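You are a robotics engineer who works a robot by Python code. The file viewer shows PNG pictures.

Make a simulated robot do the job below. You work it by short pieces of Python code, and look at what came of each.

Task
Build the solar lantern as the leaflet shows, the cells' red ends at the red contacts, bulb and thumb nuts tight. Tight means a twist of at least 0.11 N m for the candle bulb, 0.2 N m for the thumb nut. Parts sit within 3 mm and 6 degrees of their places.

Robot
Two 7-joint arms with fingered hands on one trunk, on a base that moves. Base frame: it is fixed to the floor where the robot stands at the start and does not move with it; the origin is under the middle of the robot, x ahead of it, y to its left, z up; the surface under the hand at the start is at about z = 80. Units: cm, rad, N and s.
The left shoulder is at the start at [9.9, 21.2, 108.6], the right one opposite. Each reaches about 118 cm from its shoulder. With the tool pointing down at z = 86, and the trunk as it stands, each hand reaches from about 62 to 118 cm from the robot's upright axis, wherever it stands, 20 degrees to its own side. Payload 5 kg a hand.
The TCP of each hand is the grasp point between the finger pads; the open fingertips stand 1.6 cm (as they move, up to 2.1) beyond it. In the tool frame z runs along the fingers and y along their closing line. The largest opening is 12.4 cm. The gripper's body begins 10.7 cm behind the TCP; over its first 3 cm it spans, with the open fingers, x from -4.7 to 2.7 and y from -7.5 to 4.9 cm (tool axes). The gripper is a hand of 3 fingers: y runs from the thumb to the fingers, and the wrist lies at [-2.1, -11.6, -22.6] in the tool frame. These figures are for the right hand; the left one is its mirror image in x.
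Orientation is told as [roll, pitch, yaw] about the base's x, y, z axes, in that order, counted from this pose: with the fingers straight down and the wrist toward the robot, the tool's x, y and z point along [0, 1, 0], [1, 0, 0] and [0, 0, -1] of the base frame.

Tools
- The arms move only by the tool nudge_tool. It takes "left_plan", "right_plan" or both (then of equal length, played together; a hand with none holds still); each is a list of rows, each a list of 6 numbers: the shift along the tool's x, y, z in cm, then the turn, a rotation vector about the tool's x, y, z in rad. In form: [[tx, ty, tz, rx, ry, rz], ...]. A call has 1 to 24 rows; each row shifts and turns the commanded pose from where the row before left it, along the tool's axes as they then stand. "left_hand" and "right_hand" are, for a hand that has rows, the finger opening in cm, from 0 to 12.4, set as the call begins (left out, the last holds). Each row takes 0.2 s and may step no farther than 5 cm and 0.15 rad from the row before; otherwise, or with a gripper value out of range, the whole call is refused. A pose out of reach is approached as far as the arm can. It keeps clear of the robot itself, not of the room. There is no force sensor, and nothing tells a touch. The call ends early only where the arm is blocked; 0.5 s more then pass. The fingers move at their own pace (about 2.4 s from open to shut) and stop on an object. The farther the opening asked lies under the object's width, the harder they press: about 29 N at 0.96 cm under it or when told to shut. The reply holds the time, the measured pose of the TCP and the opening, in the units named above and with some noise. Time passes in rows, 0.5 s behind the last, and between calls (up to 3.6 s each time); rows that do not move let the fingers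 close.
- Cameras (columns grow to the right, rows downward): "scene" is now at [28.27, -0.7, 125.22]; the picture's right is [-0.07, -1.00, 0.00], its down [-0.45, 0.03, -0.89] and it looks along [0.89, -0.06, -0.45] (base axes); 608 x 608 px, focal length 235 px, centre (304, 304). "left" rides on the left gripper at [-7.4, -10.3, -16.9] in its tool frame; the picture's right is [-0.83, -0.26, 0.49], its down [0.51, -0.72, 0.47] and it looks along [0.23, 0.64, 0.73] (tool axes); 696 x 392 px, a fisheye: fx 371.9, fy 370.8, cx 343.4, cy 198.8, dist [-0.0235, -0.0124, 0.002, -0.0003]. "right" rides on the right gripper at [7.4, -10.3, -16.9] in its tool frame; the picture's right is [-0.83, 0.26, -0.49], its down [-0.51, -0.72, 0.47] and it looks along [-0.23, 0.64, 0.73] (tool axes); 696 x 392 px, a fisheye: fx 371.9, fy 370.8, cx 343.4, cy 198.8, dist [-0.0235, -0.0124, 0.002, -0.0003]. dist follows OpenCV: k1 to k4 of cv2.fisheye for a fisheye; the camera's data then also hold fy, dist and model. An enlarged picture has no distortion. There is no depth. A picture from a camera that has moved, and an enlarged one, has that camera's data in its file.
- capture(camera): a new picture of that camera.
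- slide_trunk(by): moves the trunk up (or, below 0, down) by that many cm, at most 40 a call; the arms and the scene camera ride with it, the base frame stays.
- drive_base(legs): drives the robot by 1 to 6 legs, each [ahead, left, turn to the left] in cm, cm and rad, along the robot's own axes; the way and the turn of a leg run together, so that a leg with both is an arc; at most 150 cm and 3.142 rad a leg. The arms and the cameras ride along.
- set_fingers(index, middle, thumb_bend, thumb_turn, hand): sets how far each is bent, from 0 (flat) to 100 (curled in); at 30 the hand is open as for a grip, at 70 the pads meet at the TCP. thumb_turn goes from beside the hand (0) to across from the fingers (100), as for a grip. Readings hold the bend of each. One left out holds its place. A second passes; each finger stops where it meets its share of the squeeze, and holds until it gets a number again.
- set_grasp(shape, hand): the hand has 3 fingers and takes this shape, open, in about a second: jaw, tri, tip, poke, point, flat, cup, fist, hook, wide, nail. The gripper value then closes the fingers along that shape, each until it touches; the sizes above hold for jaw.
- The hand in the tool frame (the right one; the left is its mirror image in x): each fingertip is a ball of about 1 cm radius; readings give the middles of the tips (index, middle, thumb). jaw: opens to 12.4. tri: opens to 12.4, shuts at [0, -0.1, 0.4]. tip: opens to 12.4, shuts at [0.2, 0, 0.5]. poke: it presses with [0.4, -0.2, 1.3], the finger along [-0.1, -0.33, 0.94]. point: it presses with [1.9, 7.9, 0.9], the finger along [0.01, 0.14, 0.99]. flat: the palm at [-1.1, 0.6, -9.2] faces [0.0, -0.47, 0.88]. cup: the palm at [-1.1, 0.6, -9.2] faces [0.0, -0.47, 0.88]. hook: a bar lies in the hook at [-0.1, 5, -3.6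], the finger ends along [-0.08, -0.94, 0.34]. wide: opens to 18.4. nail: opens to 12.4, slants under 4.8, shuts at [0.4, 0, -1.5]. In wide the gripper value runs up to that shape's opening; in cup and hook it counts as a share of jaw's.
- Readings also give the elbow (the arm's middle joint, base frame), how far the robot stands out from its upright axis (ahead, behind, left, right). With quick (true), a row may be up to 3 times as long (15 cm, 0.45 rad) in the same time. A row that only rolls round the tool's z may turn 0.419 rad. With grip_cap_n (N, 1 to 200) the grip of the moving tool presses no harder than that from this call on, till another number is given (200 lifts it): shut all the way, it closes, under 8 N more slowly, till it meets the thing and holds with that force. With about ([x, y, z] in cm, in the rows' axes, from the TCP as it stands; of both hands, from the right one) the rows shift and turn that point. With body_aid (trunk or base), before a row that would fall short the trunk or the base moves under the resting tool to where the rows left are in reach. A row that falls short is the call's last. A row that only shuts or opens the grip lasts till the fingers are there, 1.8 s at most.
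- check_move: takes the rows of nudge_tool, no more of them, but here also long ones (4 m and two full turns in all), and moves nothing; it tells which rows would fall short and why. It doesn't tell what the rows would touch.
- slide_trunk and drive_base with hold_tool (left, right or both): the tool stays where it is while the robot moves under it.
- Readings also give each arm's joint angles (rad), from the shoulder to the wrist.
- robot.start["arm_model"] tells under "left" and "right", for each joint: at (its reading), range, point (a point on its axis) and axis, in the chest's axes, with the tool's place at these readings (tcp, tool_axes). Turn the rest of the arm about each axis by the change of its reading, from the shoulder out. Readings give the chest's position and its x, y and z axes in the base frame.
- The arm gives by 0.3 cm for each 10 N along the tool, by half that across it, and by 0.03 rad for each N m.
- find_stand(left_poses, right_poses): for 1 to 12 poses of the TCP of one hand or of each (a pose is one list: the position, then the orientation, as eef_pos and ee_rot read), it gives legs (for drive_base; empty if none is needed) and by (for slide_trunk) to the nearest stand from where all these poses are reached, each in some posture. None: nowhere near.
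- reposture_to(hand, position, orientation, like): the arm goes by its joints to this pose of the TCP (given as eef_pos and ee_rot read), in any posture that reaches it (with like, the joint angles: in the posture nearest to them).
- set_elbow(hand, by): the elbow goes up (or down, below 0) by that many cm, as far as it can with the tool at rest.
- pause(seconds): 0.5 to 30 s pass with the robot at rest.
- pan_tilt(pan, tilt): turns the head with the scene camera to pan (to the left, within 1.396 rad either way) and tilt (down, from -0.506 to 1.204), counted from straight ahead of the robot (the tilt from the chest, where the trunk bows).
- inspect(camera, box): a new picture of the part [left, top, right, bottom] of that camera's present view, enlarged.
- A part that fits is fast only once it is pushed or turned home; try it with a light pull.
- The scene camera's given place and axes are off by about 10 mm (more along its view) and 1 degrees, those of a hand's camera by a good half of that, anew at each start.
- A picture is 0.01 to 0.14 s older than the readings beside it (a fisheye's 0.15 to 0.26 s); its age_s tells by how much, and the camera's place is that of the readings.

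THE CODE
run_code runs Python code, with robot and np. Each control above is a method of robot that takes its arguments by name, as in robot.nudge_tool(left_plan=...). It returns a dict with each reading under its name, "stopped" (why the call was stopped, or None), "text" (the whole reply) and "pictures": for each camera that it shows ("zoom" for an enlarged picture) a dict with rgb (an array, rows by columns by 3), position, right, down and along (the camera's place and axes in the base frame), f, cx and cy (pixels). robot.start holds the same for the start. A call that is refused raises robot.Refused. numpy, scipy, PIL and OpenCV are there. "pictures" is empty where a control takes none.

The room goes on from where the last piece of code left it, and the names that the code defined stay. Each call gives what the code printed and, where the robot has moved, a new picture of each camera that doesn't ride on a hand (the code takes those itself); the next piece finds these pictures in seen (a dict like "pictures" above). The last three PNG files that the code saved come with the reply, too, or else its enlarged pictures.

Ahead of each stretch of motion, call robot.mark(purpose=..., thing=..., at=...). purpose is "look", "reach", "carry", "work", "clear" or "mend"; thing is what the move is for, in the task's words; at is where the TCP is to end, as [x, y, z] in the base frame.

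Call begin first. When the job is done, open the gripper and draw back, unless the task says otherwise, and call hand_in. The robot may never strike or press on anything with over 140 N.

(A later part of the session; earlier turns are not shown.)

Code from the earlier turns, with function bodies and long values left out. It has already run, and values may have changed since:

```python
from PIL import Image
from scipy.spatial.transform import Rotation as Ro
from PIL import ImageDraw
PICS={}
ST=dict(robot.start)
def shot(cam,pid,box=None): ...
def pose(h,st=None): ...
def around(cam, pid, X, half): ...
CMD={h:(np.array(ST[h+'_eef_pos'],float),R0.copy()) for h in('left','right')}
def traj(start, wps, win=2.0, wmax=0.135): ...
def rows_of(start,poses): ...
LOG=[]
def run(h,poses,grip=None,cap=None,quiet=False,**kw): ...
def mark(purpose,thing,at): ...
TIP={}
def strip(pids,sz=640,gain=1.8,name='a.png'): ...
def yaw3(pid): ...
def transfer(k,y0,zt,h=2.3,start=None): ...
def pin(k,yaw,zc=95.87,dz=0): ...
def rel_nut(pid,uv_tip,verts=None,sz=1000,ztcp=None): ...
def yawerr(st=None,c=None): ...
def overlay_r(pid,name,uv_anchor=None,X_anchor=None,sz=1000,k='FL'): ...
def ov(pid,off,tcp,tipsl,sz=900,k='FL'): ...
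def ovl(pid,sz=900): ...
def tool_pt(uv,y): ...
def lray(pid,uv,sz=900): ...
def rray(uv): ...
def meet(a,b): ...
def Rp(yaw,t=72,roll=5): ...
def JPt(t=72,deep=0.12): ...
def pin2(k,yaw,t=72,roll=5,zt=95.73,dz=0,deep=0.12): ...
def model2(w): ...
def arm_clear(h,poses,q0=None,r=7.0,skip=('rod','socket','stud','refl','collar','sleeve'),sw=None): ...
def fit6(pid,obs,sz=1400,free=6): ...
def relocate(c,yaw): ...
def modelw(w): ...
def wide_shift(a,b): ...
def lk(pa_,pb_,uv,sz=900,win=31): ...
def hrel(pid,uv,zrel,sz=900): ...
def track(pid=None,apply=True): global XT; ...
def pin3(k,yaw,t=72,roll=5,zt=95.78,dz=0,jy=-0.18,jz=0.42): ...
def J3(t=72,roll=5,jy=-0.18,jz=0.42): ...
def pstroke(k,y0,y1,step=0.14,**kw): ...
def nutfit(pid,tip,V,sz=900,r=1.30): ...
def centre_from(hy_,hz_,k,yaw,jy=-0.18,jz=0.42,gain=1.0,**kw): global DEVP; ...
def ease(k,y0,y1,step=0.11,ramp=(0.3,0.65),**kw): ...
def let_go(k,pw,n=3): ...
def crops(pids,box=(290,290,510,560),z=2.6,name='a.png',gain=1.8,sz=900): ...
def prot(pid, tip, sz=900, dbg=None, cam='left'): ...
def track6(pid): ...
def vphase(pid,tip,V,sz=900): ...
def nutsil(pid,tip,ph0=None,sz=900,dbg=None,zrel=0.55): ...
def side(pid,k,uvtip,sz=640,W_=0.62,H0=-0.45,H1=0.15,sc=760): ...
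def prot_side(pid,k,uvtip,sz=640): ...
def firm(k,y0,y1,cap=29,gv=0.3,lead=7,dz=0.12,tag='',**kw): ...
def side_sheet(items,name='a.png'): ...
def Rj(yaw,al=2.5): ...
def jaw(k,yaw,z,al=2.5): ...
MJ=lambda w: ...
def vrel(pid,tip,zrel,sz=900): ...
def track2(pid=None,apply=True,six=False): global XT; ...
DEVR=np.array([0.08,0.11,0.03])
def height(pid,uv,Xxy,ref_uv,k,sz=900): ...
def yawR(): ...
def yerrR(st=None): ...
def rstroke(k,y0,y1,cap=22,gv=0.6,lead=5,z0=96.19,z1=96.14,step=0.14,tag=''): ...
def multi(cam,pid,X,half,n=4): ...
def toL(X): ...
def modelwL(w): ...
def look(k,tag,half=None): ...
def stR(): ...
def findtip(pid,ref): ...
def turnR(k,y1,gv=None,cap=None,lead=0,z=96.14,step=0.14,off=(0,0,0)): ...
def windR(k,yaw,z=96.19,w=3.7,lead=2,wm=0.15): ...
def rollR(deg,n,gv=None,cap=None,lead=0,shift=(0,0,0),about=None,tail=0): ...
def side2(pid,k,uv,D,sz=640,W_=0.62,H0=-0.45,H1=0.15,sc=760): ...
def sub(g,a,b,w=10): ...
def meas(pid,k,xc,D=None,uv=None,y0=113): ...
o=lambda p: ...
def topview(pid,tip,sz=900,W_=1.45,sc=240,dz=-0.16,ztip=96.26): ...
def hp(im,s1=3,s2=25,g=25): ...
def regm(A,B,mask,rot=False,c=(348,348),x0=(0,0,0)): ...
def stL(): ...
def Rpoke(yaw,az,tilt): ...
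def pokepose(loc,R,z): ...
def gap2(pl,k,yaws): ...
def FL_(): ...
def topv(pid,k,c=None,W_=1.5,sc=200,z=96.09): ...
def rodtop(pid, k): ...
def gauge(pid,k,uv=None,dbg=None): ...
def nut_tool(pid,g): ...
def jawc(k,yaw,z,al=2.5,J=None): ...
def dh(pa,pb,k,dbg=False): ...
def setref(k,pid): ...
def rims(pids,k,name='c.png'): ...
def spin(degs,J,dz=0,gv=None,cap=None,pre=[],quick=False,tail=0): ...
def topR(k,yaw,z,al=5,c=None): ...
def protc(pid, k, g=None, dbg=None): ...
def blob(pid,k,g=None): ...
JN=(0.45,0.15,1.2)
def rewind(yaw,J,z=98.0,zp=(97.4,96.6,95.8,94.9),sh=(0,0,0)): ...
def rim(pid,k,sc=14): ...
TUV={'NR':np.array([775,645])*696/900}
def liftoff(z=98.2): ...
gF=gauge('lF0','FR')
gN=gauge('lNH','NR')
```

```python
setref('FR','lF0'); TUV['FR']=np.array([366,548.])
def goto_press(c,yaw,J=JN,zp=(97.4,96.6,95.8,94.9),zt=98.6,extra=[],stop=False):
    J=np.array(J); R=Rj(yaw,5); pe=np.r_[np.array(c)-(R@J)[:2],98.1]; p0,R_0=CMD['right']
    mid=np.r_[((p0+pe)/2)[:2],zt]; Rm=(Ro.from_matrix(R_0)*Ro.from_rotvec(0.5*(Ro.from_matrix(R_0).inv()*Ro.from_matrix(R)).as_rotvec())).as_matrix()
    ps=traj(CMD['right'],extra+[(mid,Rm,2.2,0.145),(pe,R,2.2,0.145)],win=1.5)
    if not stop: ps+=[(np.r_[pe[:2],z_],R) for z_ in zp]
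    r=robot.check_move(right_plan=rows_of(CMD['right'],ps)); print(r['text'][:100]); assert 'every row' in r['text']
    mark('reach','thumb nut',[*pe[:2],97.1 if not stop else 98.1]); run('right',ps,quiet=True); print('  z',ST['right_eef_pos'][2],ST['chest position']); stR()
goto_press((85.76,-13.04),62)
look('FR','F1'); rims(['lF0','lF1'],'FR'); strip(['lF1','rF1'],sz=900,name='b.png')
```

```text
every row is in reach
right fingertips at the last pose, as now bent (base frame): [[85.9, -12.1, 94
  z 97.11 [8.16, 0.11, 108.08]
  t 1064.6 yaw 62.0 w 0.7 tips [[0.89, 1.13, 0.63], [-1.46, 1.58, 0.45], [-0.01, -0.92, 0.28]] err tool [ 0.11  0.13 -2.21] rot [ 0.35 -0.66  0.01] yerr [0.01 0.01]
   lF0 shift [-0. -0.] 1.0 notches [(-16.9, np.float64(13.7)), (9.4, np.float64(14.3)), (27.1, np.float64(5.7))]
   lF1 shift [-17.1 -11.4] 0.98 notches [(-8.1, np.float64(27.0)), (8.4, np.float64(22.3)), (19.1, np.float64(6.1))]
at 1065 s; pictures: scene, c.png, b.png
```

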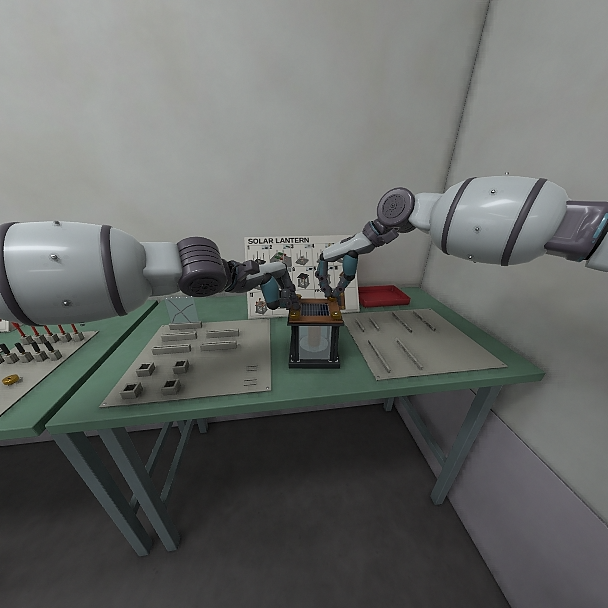

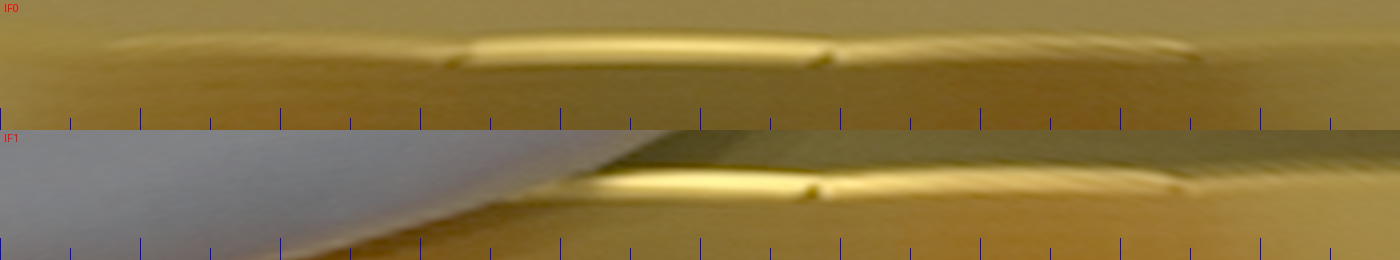

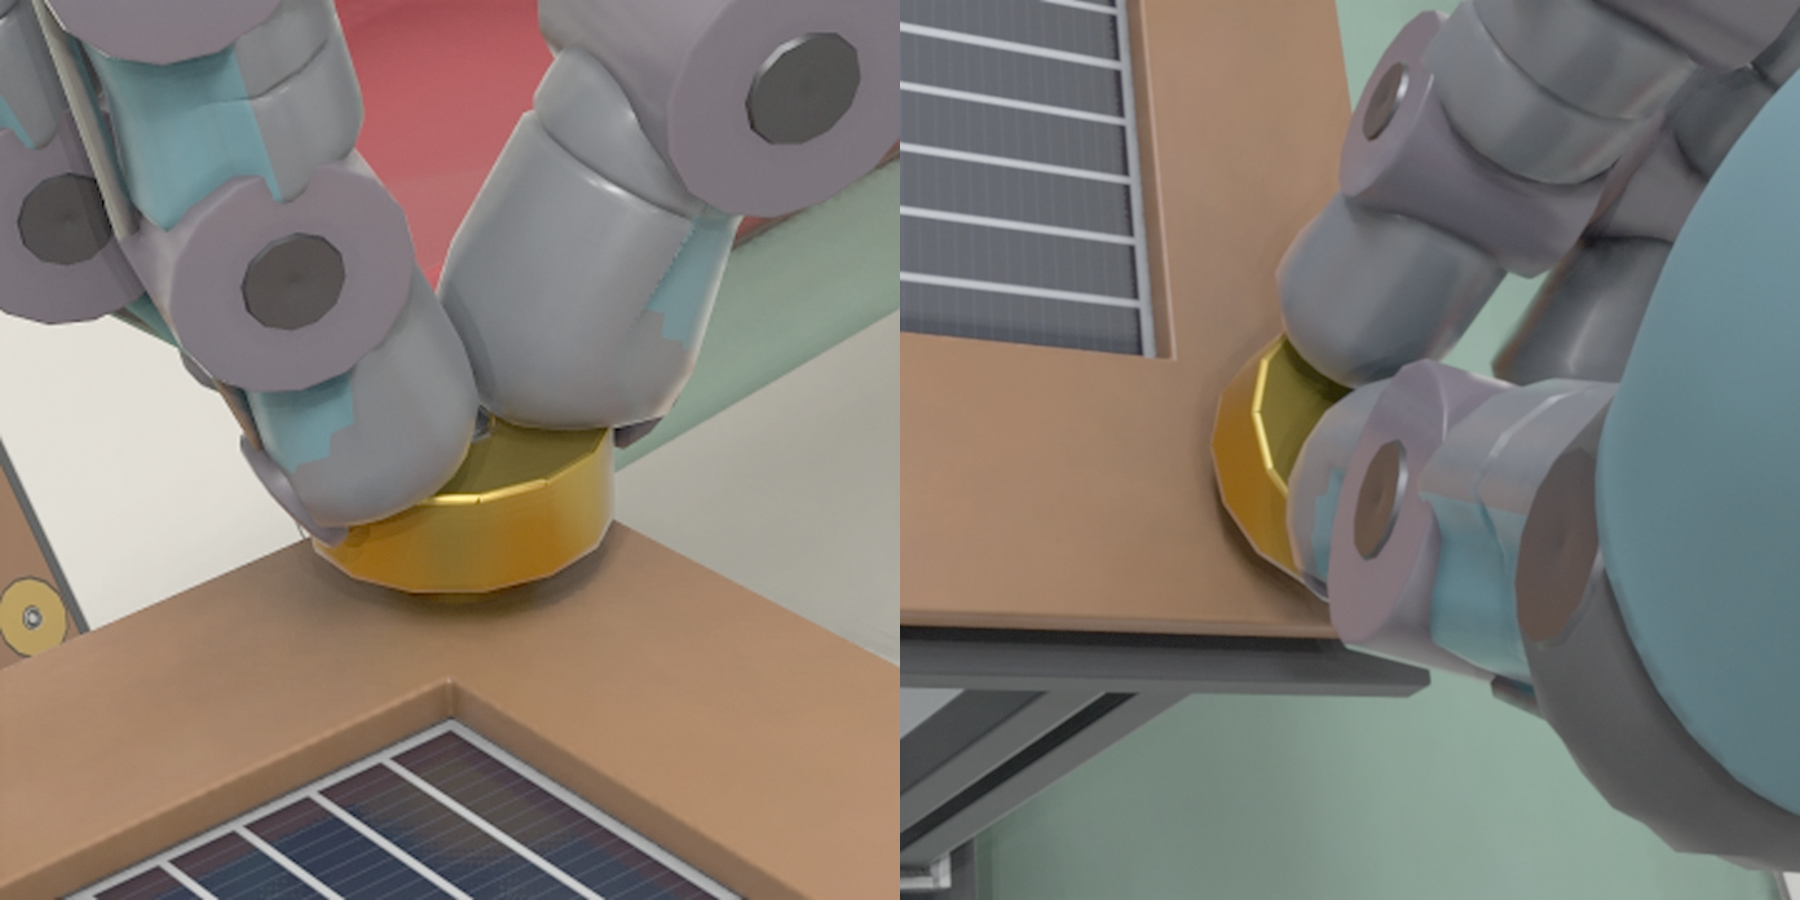

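```python
pids=['lF0','lF1']
for i in range(6):
    r=spin([4.5,4.5],JN); around('left','lF2%d'%i,np.array([*TIP['FR'][:2],95.9]),34); pids.append('lF2%d'%i)
rims(pids,'FR'); look('FR','F3'); strip(['lF3','rF3'],sz=900,name='b.png')
```

```text
took 0.9 rows 2 stopped None z 97.08 cmd 94.9
  t 1065.5 yaw 53.0 w 0.69 tips [[0.88, 1.29, 0.61], [-1.46, 1.58, 0.45], [0.0, -0.78, 0.23]] err tool [-0.01  0.06 -2.32] rot [ 0.49 -0.9  -0.08] yerr [-0.08 -0.03]
  took 0.8 rows 2 stopped None z 97.08 cmd 94.9
  t 1066.3 yaw 44.0 w 0.71 tips [[0.88, 1.29, 0.61], [-1.46, 1.58, 0.45], [0.0, -0.78, 0.23]] err tool [ 0.16 -0.1  -2.32] rot [ 0.79 -0.51 -0.36] yerr [-0.36 -0.2 ]
  took 1.0 rows 2 stopped None z 97.1 cmd 94.9
  t 1067.3 yaw 35.0 w 0.72 tips [[0.88, 1.29, 0.61], [-1.46, 1.58, 0.45], [0.0, -0.78, 0.23]] err tool [ 0.17  0.   -2.36] rot [ 0.76 -1.03  0.16] yerr [0.16 0.24]
  took 0.7 rows 2 stopped None z 97.13 cmd 94.9
  t 1068.0 yaw 26.0 w 0.72 tips [[0.95, 1.31, 0.61], [-1.46, 1.58, 0.45], [0.0, -0.78, 0.23]] err tool [ 0.08 -0.01 -2.24] rot [ 0.62 -0.71 -0.06] yerr [-0.06 -0.06]
  took 0.8 rows 2 stopped None z 97.12 cmd 94.9
  t 1068.8 yaw 17.0 w 0.7 tips [[0.85, 1.22, 0.58], [-1.46, 1.58, 0.45], [0.0, -0.78, 0.23]] err tool [-0.01  0.08 -2.03] rot [ 0.68 -0.72  0.1 ] yerr [0.1 0. ]
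  took 1.1 rows 2 stopped None z 97.13 cmd 94.9
  t 1069.9 yaw 8.0 w 0.66 tips [[0.85, 1.22, 0.58], [-1.46, 1.58, 0.45], [0.14, -0.72, 0.17]] err tool [ 0.25  0.01 -2.14] rot [ 0.71 -1.1   0.05] yerr [0.05 0.02]
   lF0 shift [-0. -0.] 1.0 notches [(-16.9, np.float64(13.7)), (9.4, np.float64(14.3)), (27.1, np.float64(5.7))]
   lF1 shift [-17.1 -11.4] 0.98 notches [(-8.1, np.float64(27.0)), (8.4, np.float64(22.3)), (19.1, np.float64(6.1))]
   lF20 shift [-27.8  -2.1] 0.98 notches [(-17.0, np.float64(23.0)), (0.6, np.float64(0.5)), (9.1, np.float64(15.8)), (26.4, np.float64(5.0))]
   lF21 shift [-25.2  -2.8] 0.97 notches [(-20.1, np.float64(14.0)), (-11.7, np.float64(21.3)), (14.5, np.float64(21.1))]
   lF22 shift [-25.   -2.5] 0.97 notches [(-10.6, np.float64(25.5)), (6.1, np.float64(2.7)), (15.6, np.float64(16.4))]
   lF23 shift [-26.   -1.8] 0.98 notches [(-27.6, np.float64(2.2)), (-19.9, np.float64(2.6)), (-10.9, np.float64(37.4)), (0.5, np.float64(1.6)), (15.4, np.float64(17.8))]
   lF24 shift [-25.2  -2.2] 0.97 notches [(-6.8, np.float64(33.5)), (7.3, np.float64(2.0)), (19.2, np.float64(14.2))]
   lF25 shift [-11.1  -5.3] 0.97 notches [(-18.9, np.float64(26.5)), (-9.6, np.float64(1.8)), (3.3, np.float64(15.9))]
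at 1070 s; pictures: scene, c.png, b.png
```

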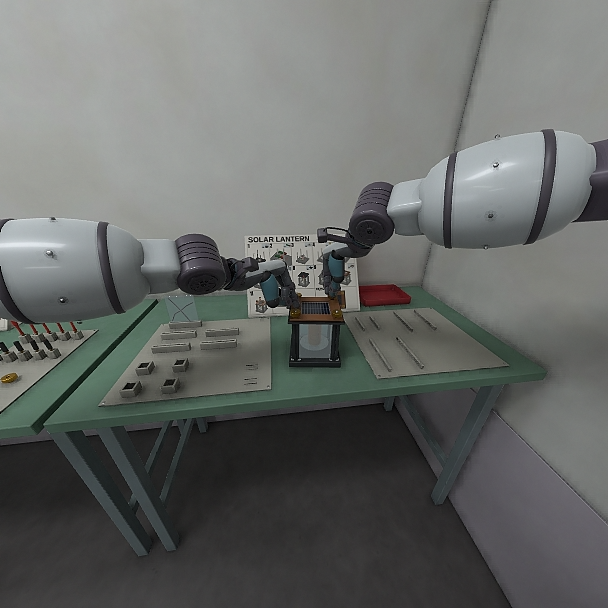

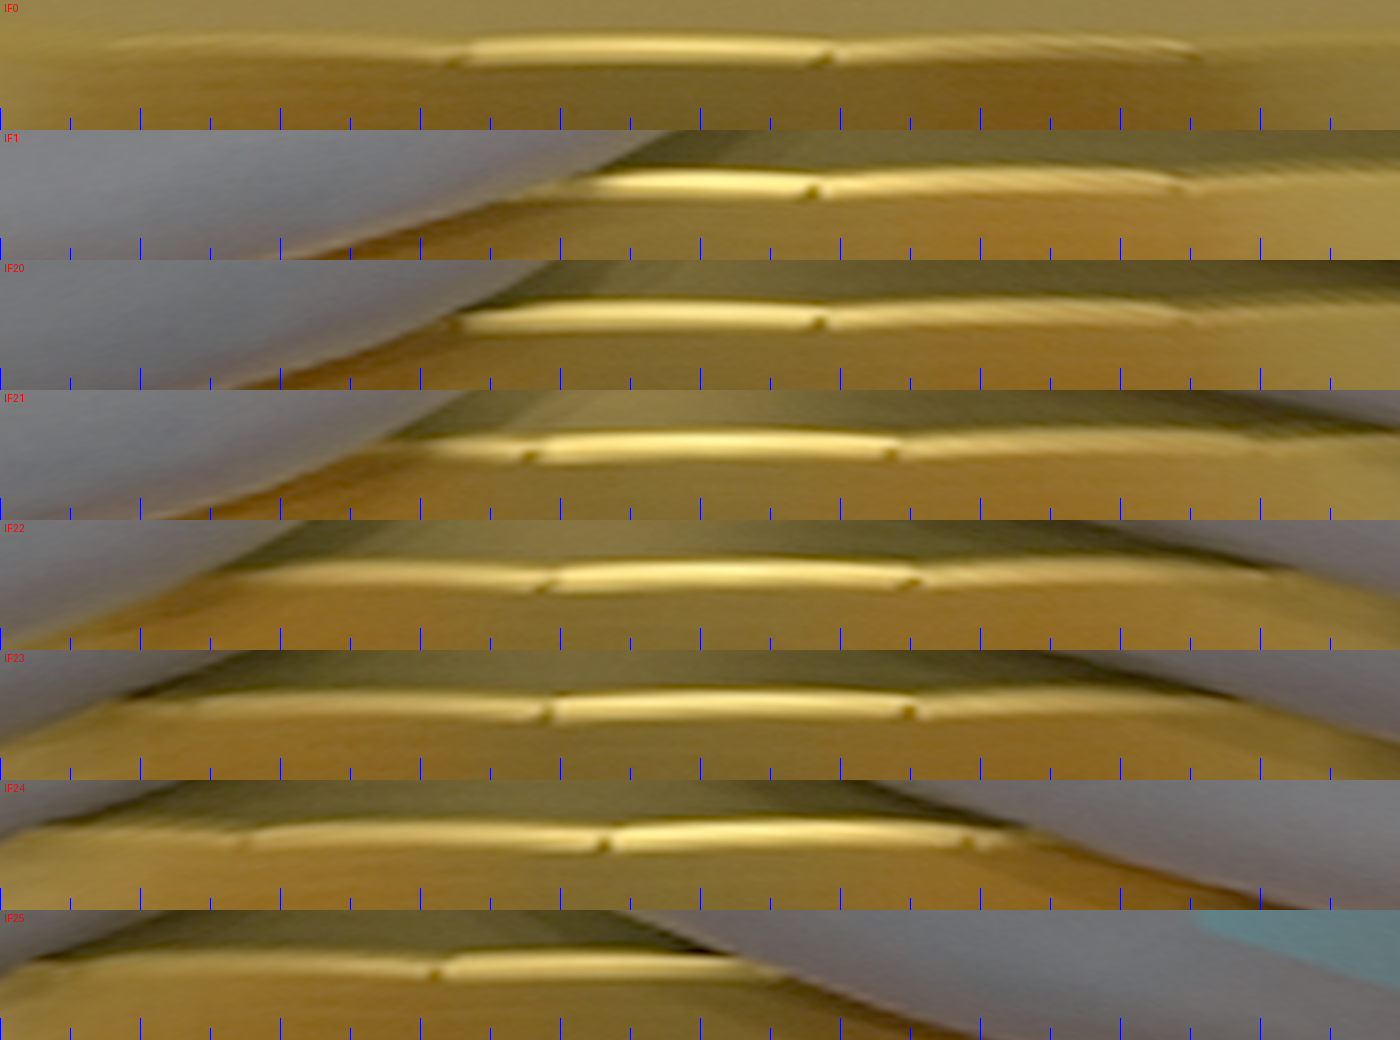

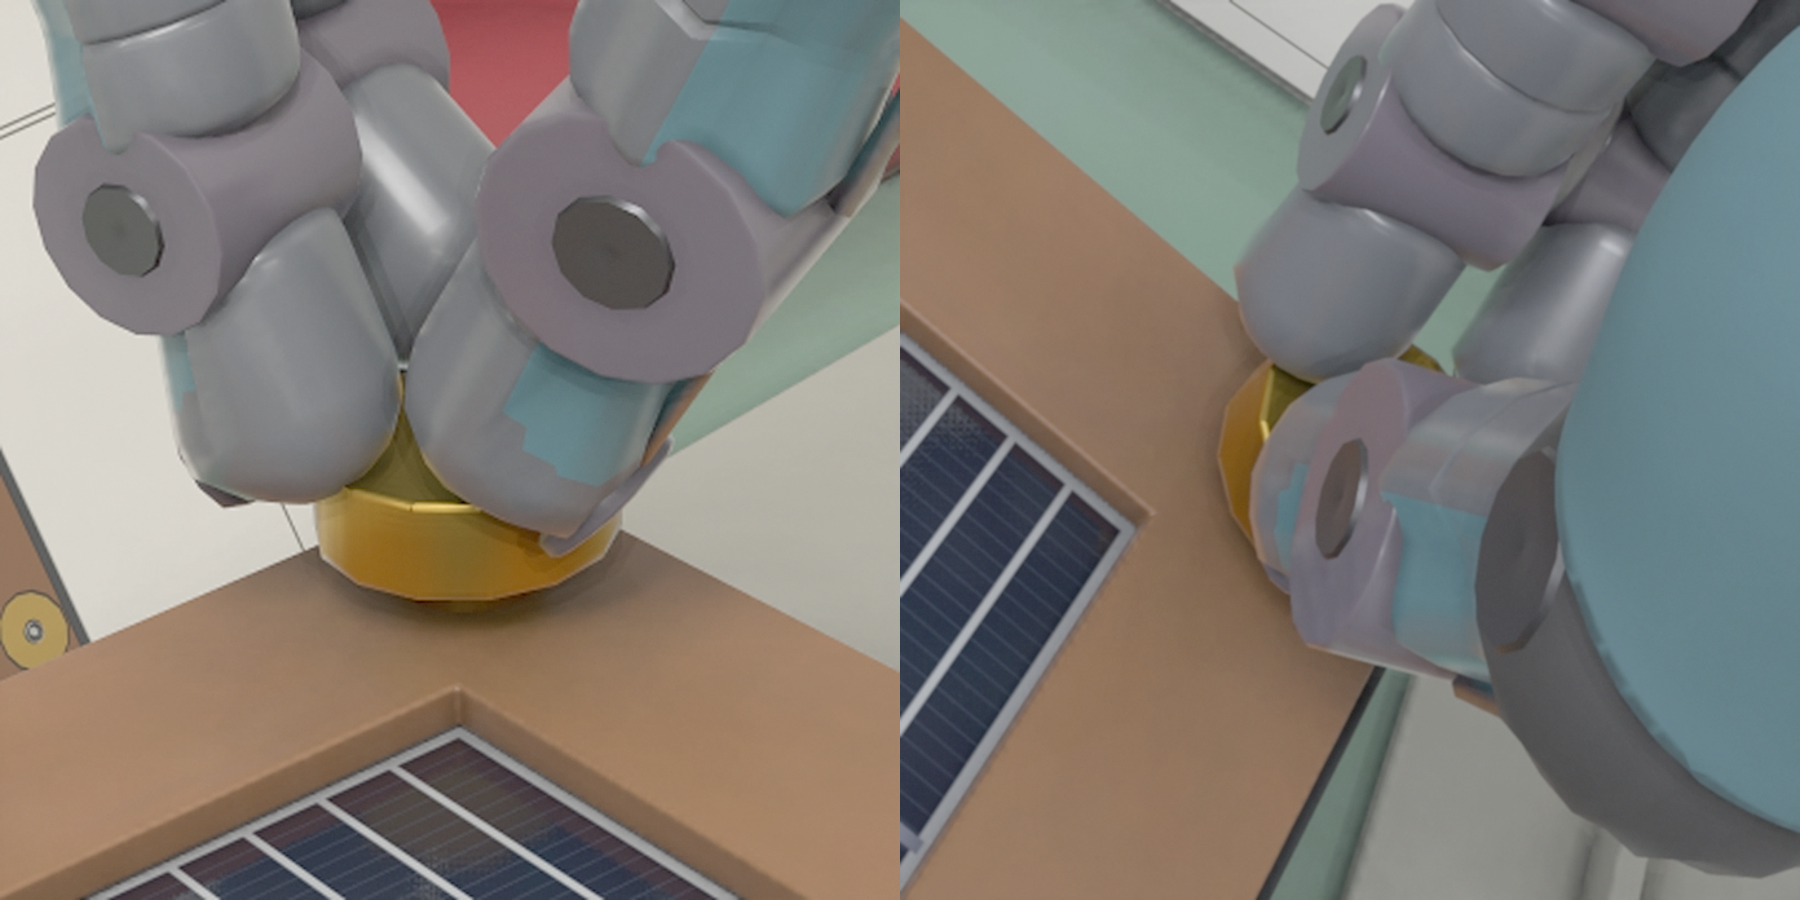

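```python
liftoff(98.4)
for i in range(3): around('left','lF4%d'%i,np.array([*TIP['FR'][:2],95.9]),32+i); blob('lF4%d'%i,'FR')
rims(['lF0','lF25','lF42'],'FR'); look('FR','F5'); strip(['lF5','rF5'],sz=900,name='b.png')
for h,c,s in LOG[-9:]: print(s['time_s'],s['right_eef_pos'],c[0].round(2),s['chest position'],s['left_eef_pos'])
```

```text
t 1071.1 yaw 8.0 w 0.47 tips [[0.85, 1.22, 0.58], [-1.46, 1.58, 0.45], [0.12, -0.6, 0.26]] err tool [-0.17  0.08  0.1 ] rot [ 0.01 -0.15 -0.14] yerr [-0.14 -0.21]
  left press [  6.  -2. -32.] tip [-0.12  4.87 95.53] [-0.33, 0.07, 0.39]
spring-back [0.2  0.23] -> Nm [0.11 0.13]
  lF40 ph 19.2 cot 1.875 outline 0.1930  near r 0.355  blob 0.1826
  lF41 ph 19.1 cot 1.875 outline 0.1936  near r 0.356  blob 0.1835
  lF42 ph 17.9 cot 1.875 outline 0.1934  near r 0.355  blob 0.1826
   lF0 shift [-0. -0.] 1.0 notches [(-16.9, np.float64(13.7)), (9.4, np.float64(14.3)), (27.1, np.float64(5.7))]
   lF25 shift [-11.1  -5.3] 0.97 notches [(-18.9, np.float64(26.5)), (-9.6, np.float64(1.8)), (3.3, np.float64(15.9))]
   lF42 shift [-27.1  -9.7] 0.98 notches [(-28.4, np.float64(1.7)), (-18.6, np.float64(18.8)), (-2.0, np.float64(1.2)), (7.5, np.float64(17.7)), (20.0, np.float64(4.7))]
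1061.7 [75.6, -13.07, 98.15] [ 75.64 -12.94  98.2 ] [8.5, 0.15, 108.11] [81.08, -2.47, 95.63]
1064.6 [85.97, -13.62, 97.11] [ 86.04 -13.48  94.9 ] [8.16, 0.11, 108.08] [80.84, -2.79, 95.66]
1065.5 [85.86, -13.51, 97.08] [ 85.97 -13.51  94.9 ] [8.19, 0.1, 108.05] [80.83, -2.75, 95.67]
1066.3 [85.68, -13.39, 97.08] [ 85.89 -13.54  94.9 ] [8.09, 0.07, 107.92] [80.71, -2.65, 95.8]
1067.3 [85.63, -13.35, 97.1] [ 85.81 -13.55  94.9 ] [8.09, 0.08, 107.92] [80.71, -2.65, 95.8]
1068.0 [85.6, -13.53, 97.13] [ 85.73 -13.56  94.9 ] [8.1, 0.11, 107.92] [80.71, -2.65, 95.8]
1068.8 [85.58, -13.49, 97.12] [ 85.65 -13.54  94.9 ] [8.3, 0.04, 107.51] [80.72, -2.65, 95.8]
1069.9 [85.46, -13.25, 97.13] [ 85.57 -13.52  94.9 ] [8.16, 0.09, 107.56] [80.76, -2.55, 95.75]
1071.1 [85.64, -13.6, 98.29] [ 85.57 -13.52  98.4 ] [8.73, 0.08, 107.55] [81.07, -2.55, 95.69]
at 1071 s; pictures: scene, c.png, b.png
```

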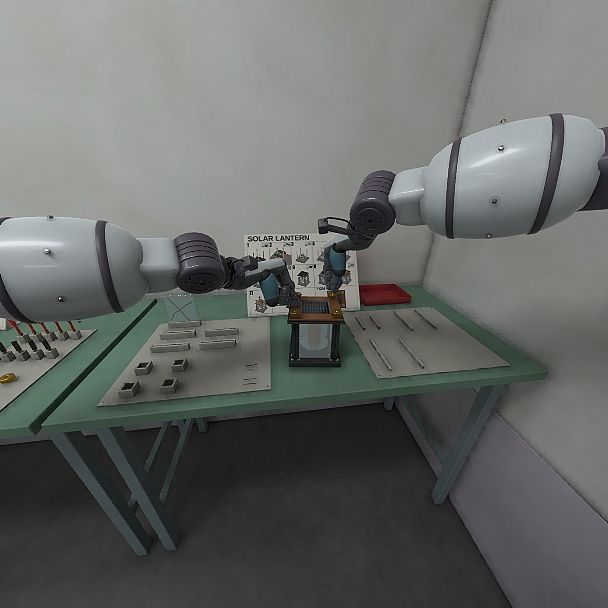

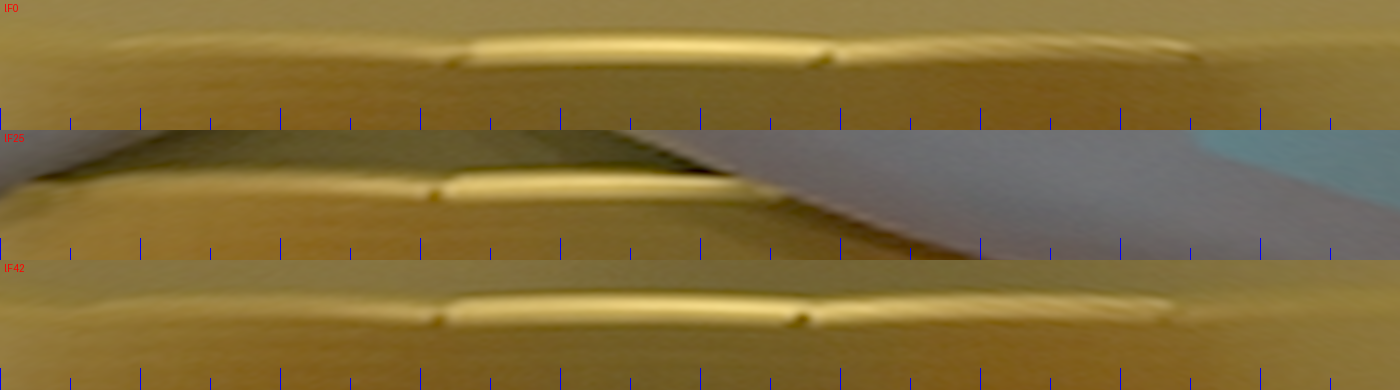

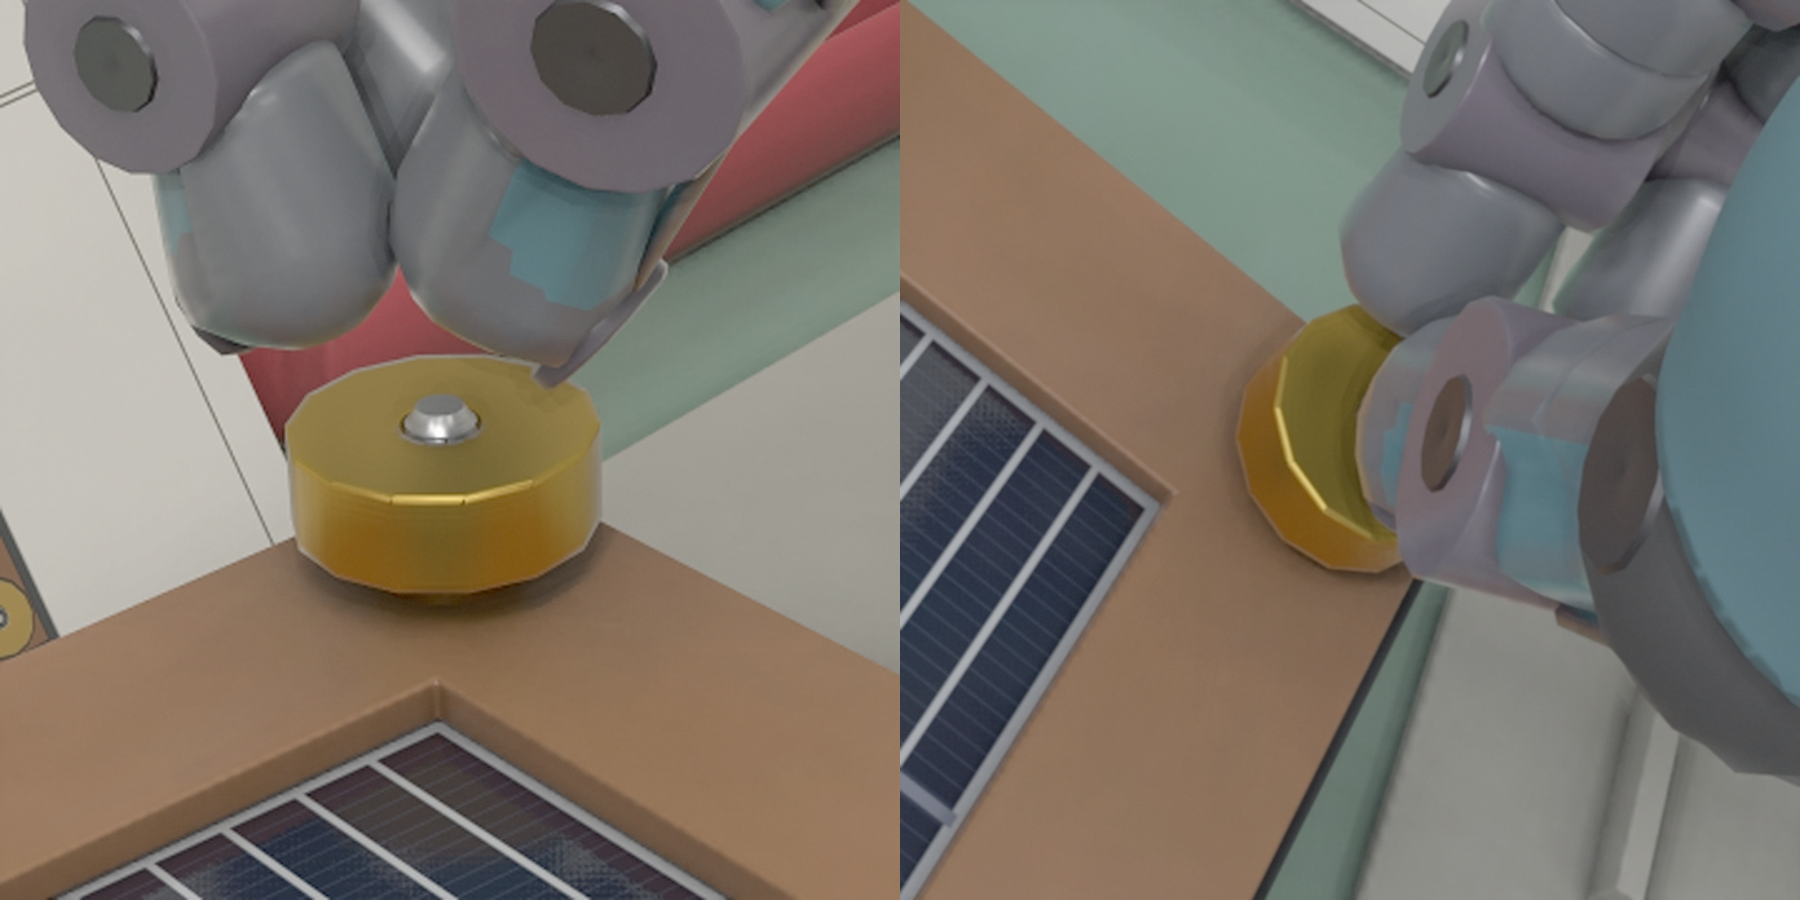

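```python
print(JN, DEVR)
look('FR','q1')
g=gauge('lq1','FR'); print(g); blob('lq1','FR',g)
try:
    g2=gauge('rq1','FR'); print(g2)
except Exception as e: print(e)
around('left','lq1w',np.array([*TIP['FR'][:2],96.6]),70)
strip(['lq1','lq1w','rq1'],640,name='a.png')
d=shot('scene','sc1'); 
around('scene','sc1z',np.array([81,-8,92]),60); strip(['sc1','sc1z'],800,name='b.png')
```

```text
(0.45, 0.15, 1.2) [0.04 0.06 0.03]
{'c': array([ 85.888, -13.227]), 'ph': np.float64(17.853105537500895), 'wph': np.float64(15.617132759319926), 'r': np.float64(1.2740525597009857), 'cot': np.float64(1.8748413805384123), 'vd': array([ 0.737, -0.676])}
  lq1 ph 17.9 cot 1.875 outline 0.1927  near r 0.355  blob 0.1819
'NoneType' object is not subscriptable
at 1071 s; pictures: a.png, b.png
```

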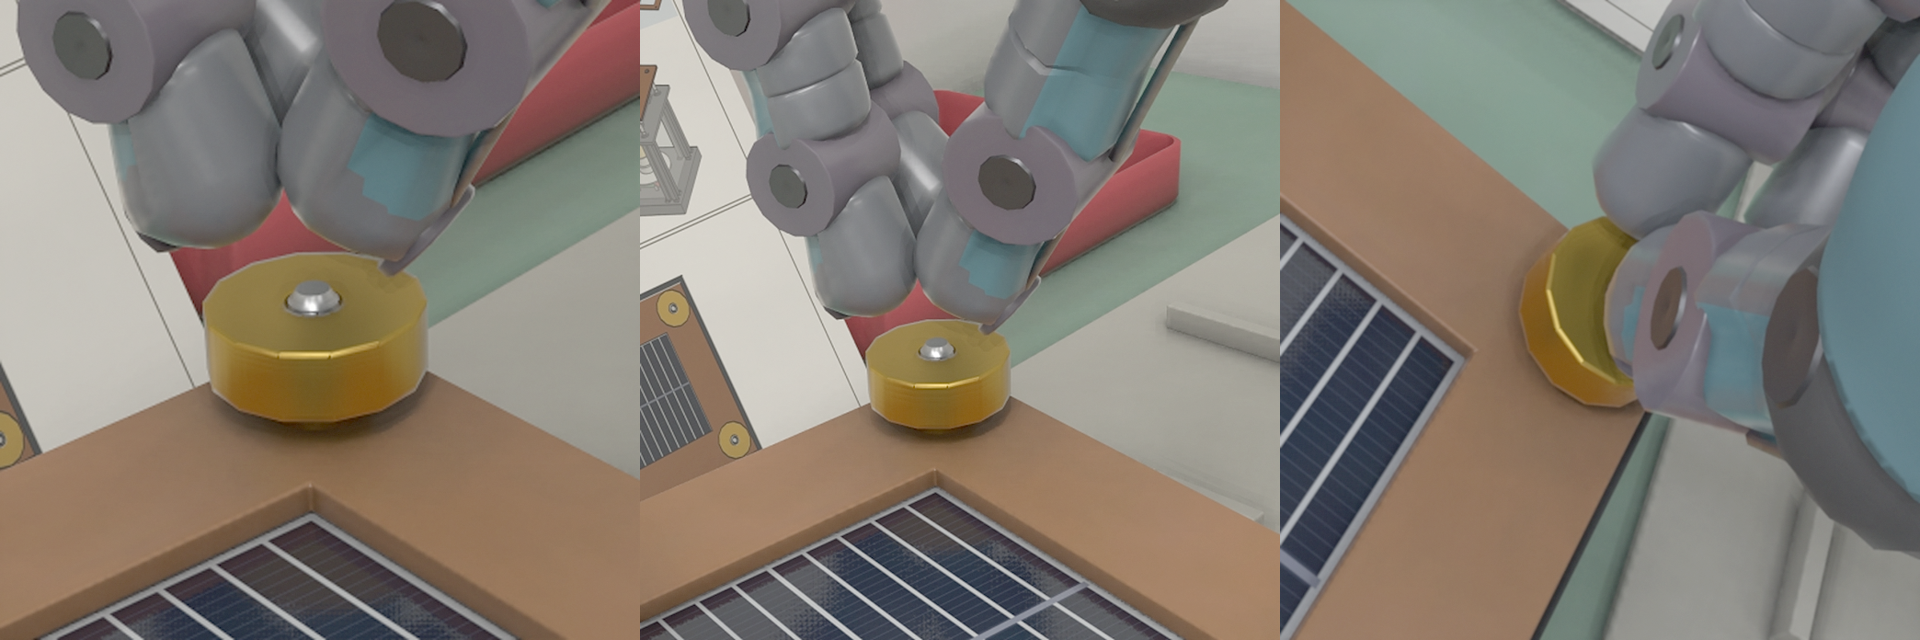

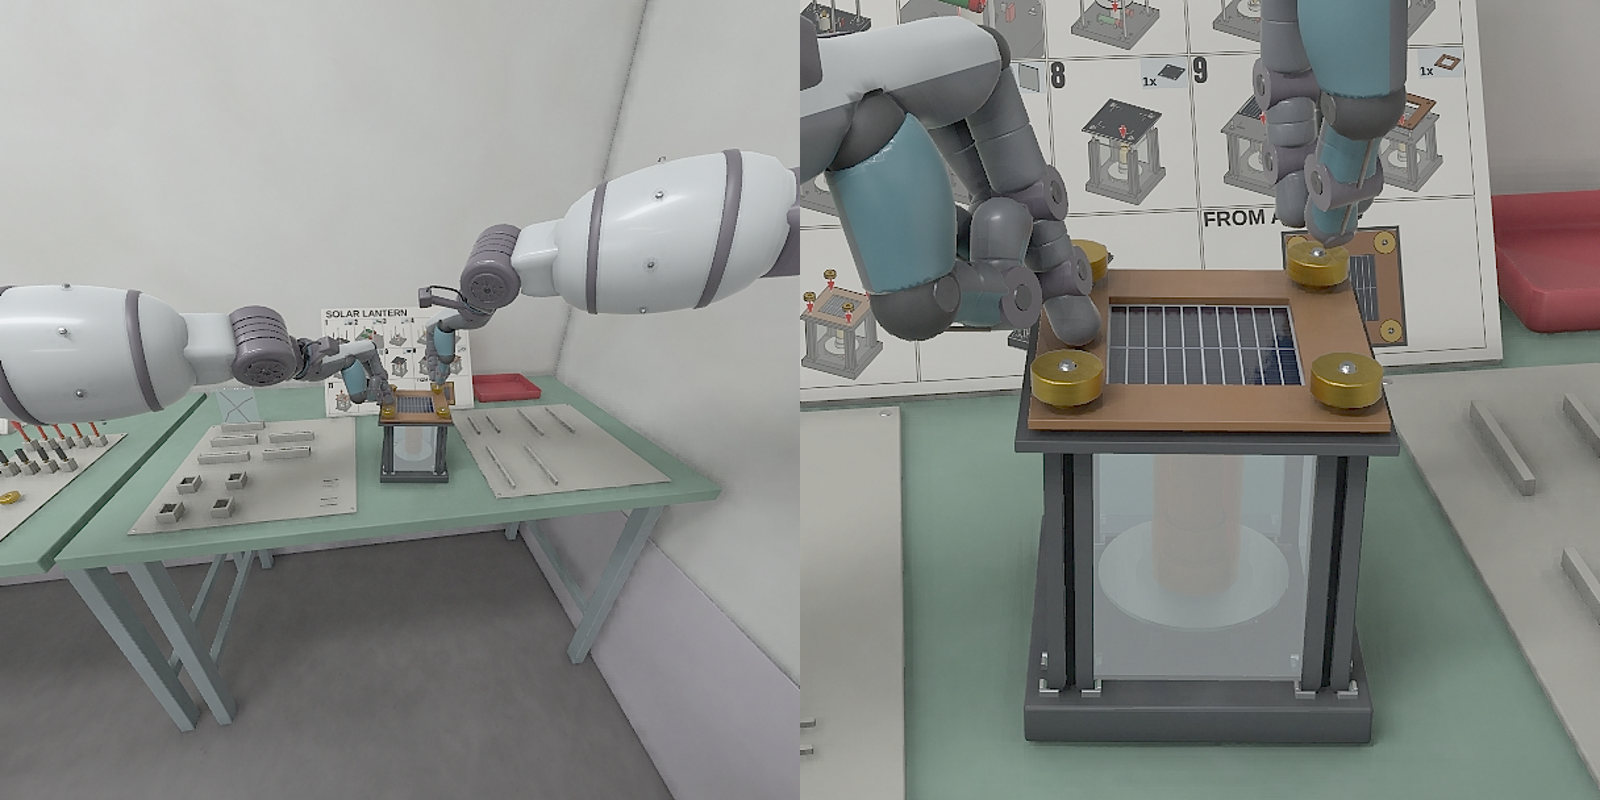

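```python
print(list(PICS.keys())[-70:])
for h,c,st in LOG[-42:]:
    if h!='right': print(h,st['time_s']); continue
    R=c[1]; yaw=np.degrees(np.arctan2(R[1,1],R[0,1])); J=np.array(JN)
    p,Rm=pose('right',st)
    tips=np.array(st['right_fingertips'])
    W=[(p+Rm@t)[:3].round(2) for t in tips]
    print(st['time_s'],'yaw %.1f'%yaw,'cmdC',(c[0]+R@J).round(2),'measC',(p+Rm@J).round(2),'yerr %.2f'%np.degrees(Ro.from_matrix(Rm@R.T).as_rotvec())[2],st['right_shape'],st['right_bend'],'I',W[0],'T',W[2],'w',st['right_width'])
```

```text
['lZ8', 'rZ8', 'lZ9', 'rZ9', 'lZA', 'rZA', 'lZB', 'rZB', 'lZC', 'rZC', 'lZD', 'rZD', 'sK816', 'lZE', 'rZE', 'rZF', 'lZF', 'sZF', 'lZG', 'rZG', 'lN0', 'rN0', 'lZH0', 'lZH1', 'lZH2', 'rZH', 'lN1', 'rN1', 'rN2', 'lN3', 'rN3', 'lN4', 'rN4', 'lN5', 'rN5', 'lN6', 'rN6', 'lN7', 'rN7', 'lN8', 'rN8', 'lN9', 'rN9', 'lNA', 'rNA', 'lNB', 'rNB', 'lNC', 'rNC', 'lND', 'rND', 'lNE', 'rNE', 'lNF', 'rNF', 'lNG', 'rNG', 'lNH', 'rNH', 'lNH0', 'lNH1', 'lF0', 'rF0', 'lF1', 'lF40', 'lF41', 'lF42', 'lq1w', 'sc1', 'sc1z']
999.1 yaw 70.0 cmdC [ 85.3  -12.65  94.97] measC [ 85.4  -12.64  94.96] yerr 0.01 jaw [58.0, 58.0, 59.0, 100.0] I [ 85.96 -10.18  95.75] T [ 84.73 -15.84  95.73] w 3.54
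left 1003.0
left 1006.4
left 1008.6
1008.6 yaw 70.0 cmdC [ 84.99 -12.92  94.91] measC [ 85.18 -13.1   95.01] yerr -0.28 jaw [58.0, 58.0, 59.0, 100.0] I [ 85.75 -10.63  95.79] T [ 84.49 -16.28  95.79] w 3.55
1011.3 yaw 24.0 cmdC [ 85.58 -12.49  94.94] measC [ 85.65 -12.59  96.21] yerr -0.19 jaw [71.0, 69.0, 68.0, 100.0] I [ 86.01 -12.09  97.1 ] T [ 84.64 -13.66  97.11] w 0.76
1012.2 yaw 9.0 cmdC [ 85.81 -12.45  94.94] measC [ 85.98 -12.63  96.1 ] yerr -0.20 jaw [71.0, 69.0, 68.0, 100.0] I [ 86.46 -12.25  96.98] T [ 84.69 -13.33  97.03] w 0.72
1014.7 yaw 70.0 cmdC [ 84.98 -13.03  94.93] measC [ 85.05 -13.01  94.96] yerr 0.31 jaw [58.0, 58.0, 59.0, 100.0] I [ 85.51 -10.42  95.74] T [ 84.4  -16.05  95.64] w 3.68
1015.8 yaw 70.0 cmdC [ 85.03 -13.16  94.81] measC [ 84.89 -13.28  95.98] yerr -0.16 jaw [70.0, 67.0, 65.0, 100.0] I [ 84.8  -12.21  96.82] T [ 84.79 -14.4   97.01] w 1.34
1016.9 yaw 70.0 cmdC [ 85.63 -13.11  94.11] measC [ 85.59 -13.36  95.93] yerr -0.05 jaw [70.0, 71.0, 68.0, 100.0] I [ 85.43 -12.55  96.76] T [ 85.84 -14.48  96.9 ] w 0.6
1017.9 yaw 56.0 cmdC [ 85.65 -13.06  93.66] measC [ 85.68 -13.32  95.99] yerr -0.01 jaw [70.0, 71.0, 68.0, 100.0] I [ 85.71 -12.5   96.83] T [ 85.66 -14.31  96.97] w 0.69
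1018.6 yaw 40.0 cmdC [ 85.69 -13.02  93.66] measC [ 85.56 -13.34  95.92] yerr 0.19 jaw [70.0, 71.0, 68.0, 100.0] I [ 85.82 -12.57  96.77] T [ 85.27 -14.3   96.9 ] w 0.68
1019.4 yaw 24.0 cmdC [ 85.73 -12.99  93.66] measC [ 85.74 -13.24  95.93] yerr 0.24 jaw [70.0, 71.0, 68.0, 100.0] I [ 86.2  -12.57  96.78] T [ 85.2  -14.08  96.91] w 0.68
1020.5 yaw 6.0 cmdC [ 85.83 -12.96  93.66] measC [ 85.64 -13.23  95.86] yerr 0.35 jaw [70.0, 71.0, 68.0, 100.0] I [ 86.28 -12.74  96.71] T [ 84.77 -13.81  96.91] w 0.68
1022.0 yaw -12.0 cmdC [ 85.87 -13.15  93.66] measC [ 85.75 -13.03  95.92] yerr 0.25 jaw [70.0, 71.0, 69.0, 100.0] I [ 86.71 -12.87  96.82] T [ 84.89 -13.46  97.08] w 0.69
1025.3 yaw 52.0 cmdC [ 85.61 -13.24  97.22] measC [ 85.68 -13.3   97.39] yerr 0.21 jaw [71.0, 71.0, 70.0, 100.0] I [ 85.27 -12.69  98.15] T [ 86.14 -13.72  98.61] w 0.01
1037.9 yaw 52.0 cmdC [ 75.61 -12.69  97.82] measC [ 75.54 -12.7   97.96] yerr -0.05 jaw [66.0, 66.0, 66.0, 100.0] I [ 76.04 -11.47  98.77] T [ 74.71 -14.44  98.73] w 1.16
1039.3 yaw 52.0 cmdC [ 75.69 -12.48  94.87] measC [ 75.79 -12.83  96.32] yerr -0.16 jaw [71.0, 71.0, 70.0, 100.0] I [ 75.5  -12.45  97.24] T [ 75.6  -14.37  97.08] w 0.0
1040.1 yaw 52.0 cmdC [ 75.69 -12.48  96.82] measC [ 75.73 -12.57  96.8 ] yerr 0.19 jaw [72.0, 72.0, 73.0, 100.0] I [ 75.09 -12.51  97.65] T [ 76.39 -12.82  98.22] w 0.0
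1043.7 yaw 52.0 cmdC [ 75.81 -12.45  94.32] measC [ 75.59 -12.51  95.89] yerr -0.11 fingers [69.0, 67.0, 71.0, 100.0] I [ 75.82 -11.53  96.68] T [ 75.28 -13.48  96.67] w 0.45
1044.7 yaw 38.0 cmdC [ 75.81 -12.45  93.72] measC [ 75.79 -12.67  95.92] yerr -0.15 fingers [69.0, 66.0, 72.0, 100.0] I [ 76.18 -11.95  96.73] T [ 75.19 -13.52  96.82] w 0.39
1045.4 yaw 24.0 cmdC [ 75.81 -12.45  93.72] measC [ 75.79 -12.53  95.93] yerr 0.21 fingers [69.0, 66.0, 72.0, 100.0] I [ 76.34 -11.93  96.75] T [ 75.01 -13.21  96.83] w 0.41
1046.2 yaw 10.0 cmdC [ 75.81 -12.45  93.72] measC [ 75.76 -12.49  95.91] yerr 0.29 fingers [70.0, 66.0, 72.0, 100.0] I [ 76.58 -11.89  96.72] T [ 74.84 -12.97  96.83] w 0.45
1047.3 yaw -4.0 cmdC [ 75.89 -12.53  93.72] measC [ 75.86 -12.51  95.85] yerr 0.34 fingers [69.0, 66.0, 72.0, 100.0] I [ 76.79 -12.12  96.65] T [ 74.85 -12.75  96.75] w 0.42
1048.4 yaw -4.0 cmdC [ 75.89 -12.53  96.82] measC [ 76.01 -12.54  96.95] yerr -0.06 fingers [70.0, 67.0, 72.0, 100.0] I [ 76.82 -12.18  97.75] T [ 75.09 -12.96  97.88] w 0.35
1051.3 yaw 60.0 cmdC [ 75.81 -12.45  93.72] measC [ 75.64 -12.5   95.87] yerr -0.12 fingers [69.0, 66.0, 71.0, 100.0] I [ 75.82 -11.66  96.6 ] T [ 75.38 -13.59  96.63] w 0.49
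1052.2 yaw 45.0 cmdC [ 75.81 -12.45  93.72] measC [ 75.76 -12.6   95.92] yerr -0.02 fingers [69.0, 66.0, 72.0, 100.0] I [ 76.04 -11.74  96.73] T [ 75.38 -13.57  96.85] w 0.4
1053.1 yaw 30.0 cmdC [ 75.81 -12.45  93.72] measC [ 75.78 -12.58  95.81] yerr 0.61 fingers [69.0, 66.0, 72.0, 100.0] I [ 76.29 -11.85  96.64] T [ 75.2  -13.3   96.73] w 0.41
1054.2 yaw 20.0 cmdC [ 75.81 -12.45  93.72] measC [ 75.66 -12.61  95.91] yerr 0.45 fingers [69.0, 67.0, 72.0, 100.0] I [ 76.32 -11.86  96.73] T [ 74.93 -13.25  96.76] w 0.44
1055.9 yaw 20.0 cmdC [ 75.81 -12.45  97.02] measC [ 75.89 -12.55  96.99] yerr 0.10 fingers [70.0, 67.0, 72.0, 100.0] I [ 76.52 -11.82  97.8 ] T [ 75.23 -13.27  97.87] w 0.44
1058.2 yaw 62.0 cmdC [ 75.81 -12.45  93.72] measC [ 75.81 -12.59  95.81] yerr 0.13 fingers [69.0, 67.0, 72.0, 100.0] I [ 75.81 -11.73  96.64] T [ 75.67 -13.69  96.7 ] w 0.43
1059.7 yaw 24.0 cmdC [ 75.81 -12.45  93.72] measC [ 75.8  -12.41  95.75] yerr 0.31 fingers [70.0, 67.0, 73.0, 100.0] I [ 76.33 -11.75  96.58] T [ 75.22 -13.26  96.71] w 0.39
1060.6 yaw 10.0 cmdC [ 75.81 -12.45  93.72] measC [ 75.73 -12.65  95.81] yerr 0.47 fingers [68.0, 66.0, 71.0, 100.0] I [ 76.46 -12.13  96.56] T [ 74.99 -13.24  96.72] w 0.4
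1061.7 yaw 10.0 cmdC [ 75.81 -12.45  97.02] measC [ 75.78 -12.58  96.97] yerr 0.02 fingers [68.0, 67.0, 71.0, 100.0] I [ 76.61 -11.99  97.62] T [ 75.04 -13.07  97.8 ] w 0.43
1064.6 yaw 62.0 cmdC [ 85.76 -13.04  93.72] measC [ 85.71 -13.18  95.93] yerr 0.01 fingers [68.0, 66.0, 71.0, 100.0] I [ 85.74 -12.16  96.59] T [ 85.56 -14.41  96.74] w 0.7
1065.5 yaw 53.0 cmdC [ 85.76 -13.04  93.72] measC [ 85.67 -13.03  95.9 ] yerr -0.03 fingers [67.0, 66.0, 71.0, 100.0] I [ 85.97 -11.91  96.6 ] T [ 85.41 -14.11  96.77] w 0.69
1066.3 yaw 44.0 cmdC [ 85.76 -13.04  93.72] measC [ 85.56 -12.87  95.9 ] yerr -0.20 fingers [67.0, 66.0, 71.0, 100.0] I [ 86.04 -11.82  96.61] T [ 85.14 -13.91  96.77] w 0.71
1067.3 yaw 35.0 cmdC [ 85.76 -13.04  93.72] measC [ 85.6  -12.82  95.92] yerr 0.24 fingers [66.0, 66.0, 72.0, 100.0] I [ 86.22 -11.85  96.63] T [ 85.02 -13.78  96.79] w 0.72
1068.0 yaw 26.0 cmdC [ 85.76 -13.04  93.72] measC [ 85.64 -13.    95.95] yerr -0.06 fingers [66.0, 66.0, 72.0, 100.0] I [ 86.41 -12.08  96.66] T [ 84.92 -13.86  96.82] w 0.72
1068.8 yaw 17.0 cmdC [ 85.76 -13.04  93.72] measC [ 85.71 -12.97  95.95] yerr 0.00 fingers [66.0, 66.0, 71.0, 100.0] I [ 86.55 -12.3   96.68] T [ 84.86 -13.71  96.81] w 0.7
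1069.9 yaw 8.0 cmdC [ 85.76 -13.04  93.72] measC [ 85.67 -12.75  95.96] yerr 0.02 fingers [67.0, 66.0, 72.0, 100.0] I [ 86.6  -12.23  96.69] T [ 84.75 -13.21  96.88] w 0.66
1071.1 yaw 8.0 cmdC [ 85.76 -13.04  97.22] measC [ 85.83 -13.12  97.11] yerr -0.21 fingers [67.0, 66.0, 71.0, 100.0] I [ 86.78 -12.59  97.82] T [ 85.05 -13.56  97.98] w 0.47
at 1071 s; pictures: none, as the robot has not moved
```

```python
ks=list(PICS.keys())
print([k for k in ks if k.startswith('lF') or k.startswith('rF') or k.startswith('lq')])
def grid(rows,sz=480,name='a.png',gain=1.8):
    out=[]
    for r in rows:
        ims=[]
        for p in r:
            im=Image.fromarray((255*(PICS[p]['rgb']/255.)**(1/gain)).astype(np.uint8)).resize((sz,sz),Image.BICUBIC); ImageDraw.Draw(im).text((4,4),p,fill=(255,0,0)); ims.append(np.array(im))
        out.append(np.hstack(ims))
    Image.fromarray(np.vstack(out)).save(name)
grid([['lZ9','lZA','lZB','lZC'],['lZD','lZE','lZF','lZG']],name='a.png')
grid([['lN4','lN6','lN8','lNA'],['lNC','lNE','lNG','lNH']],name='b.png')
```

```text
['lq1', 'lq2', 'lq3', 'lq4', 'lq5', 'lq6', 'lq7', 'lq8', 'lq9', 'lF', 'rF', 'rF2', 'lF2', 'rFw', 'rF3', 'rF_', 'rF1', 'lF3', 'rF4', 'lF4', 'lF5', 'rF5', 'rF6', 'rF7', 'rF8', 'lF8', 'rF9', 'lF9', 'lF10', 'rF10', 'lF11', 'rF11', 'lF12', 'rF12', 'lF13', 'rF13', 'lF13w', 'lF14', 'rF14', 'lF14w', 'lF15', 'rF15', 'lF16', 'rF16', 'lF17', 'rF17', 'lF17w', 'lF18', 'rF18', 'lF18w', 'lF19', 'lF20', 'rF20', 'lF21', 'rF21', 'lF21w', 'lF22', 'rF22', 'lF23', 'lF24', 'rF24', 'lF25', 'rF25', 'lF25w', 'lF27', 'lF28w', 'lF28', 'rF28', 'lF29w', 'lF29', 'lF30', 'lqFR', 'lqNR', 'lF31', 'lF32w', 'lF32', 'rF32', 'rF33', 'lF34', 'rF34', 'lqFL', 'lqNL', 'lF0', 'rF0', 'lF1', 'lF40', 'lF41', 'lF42', 'lq1w']
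at 1071 s; pictures: a.png, b.png
```

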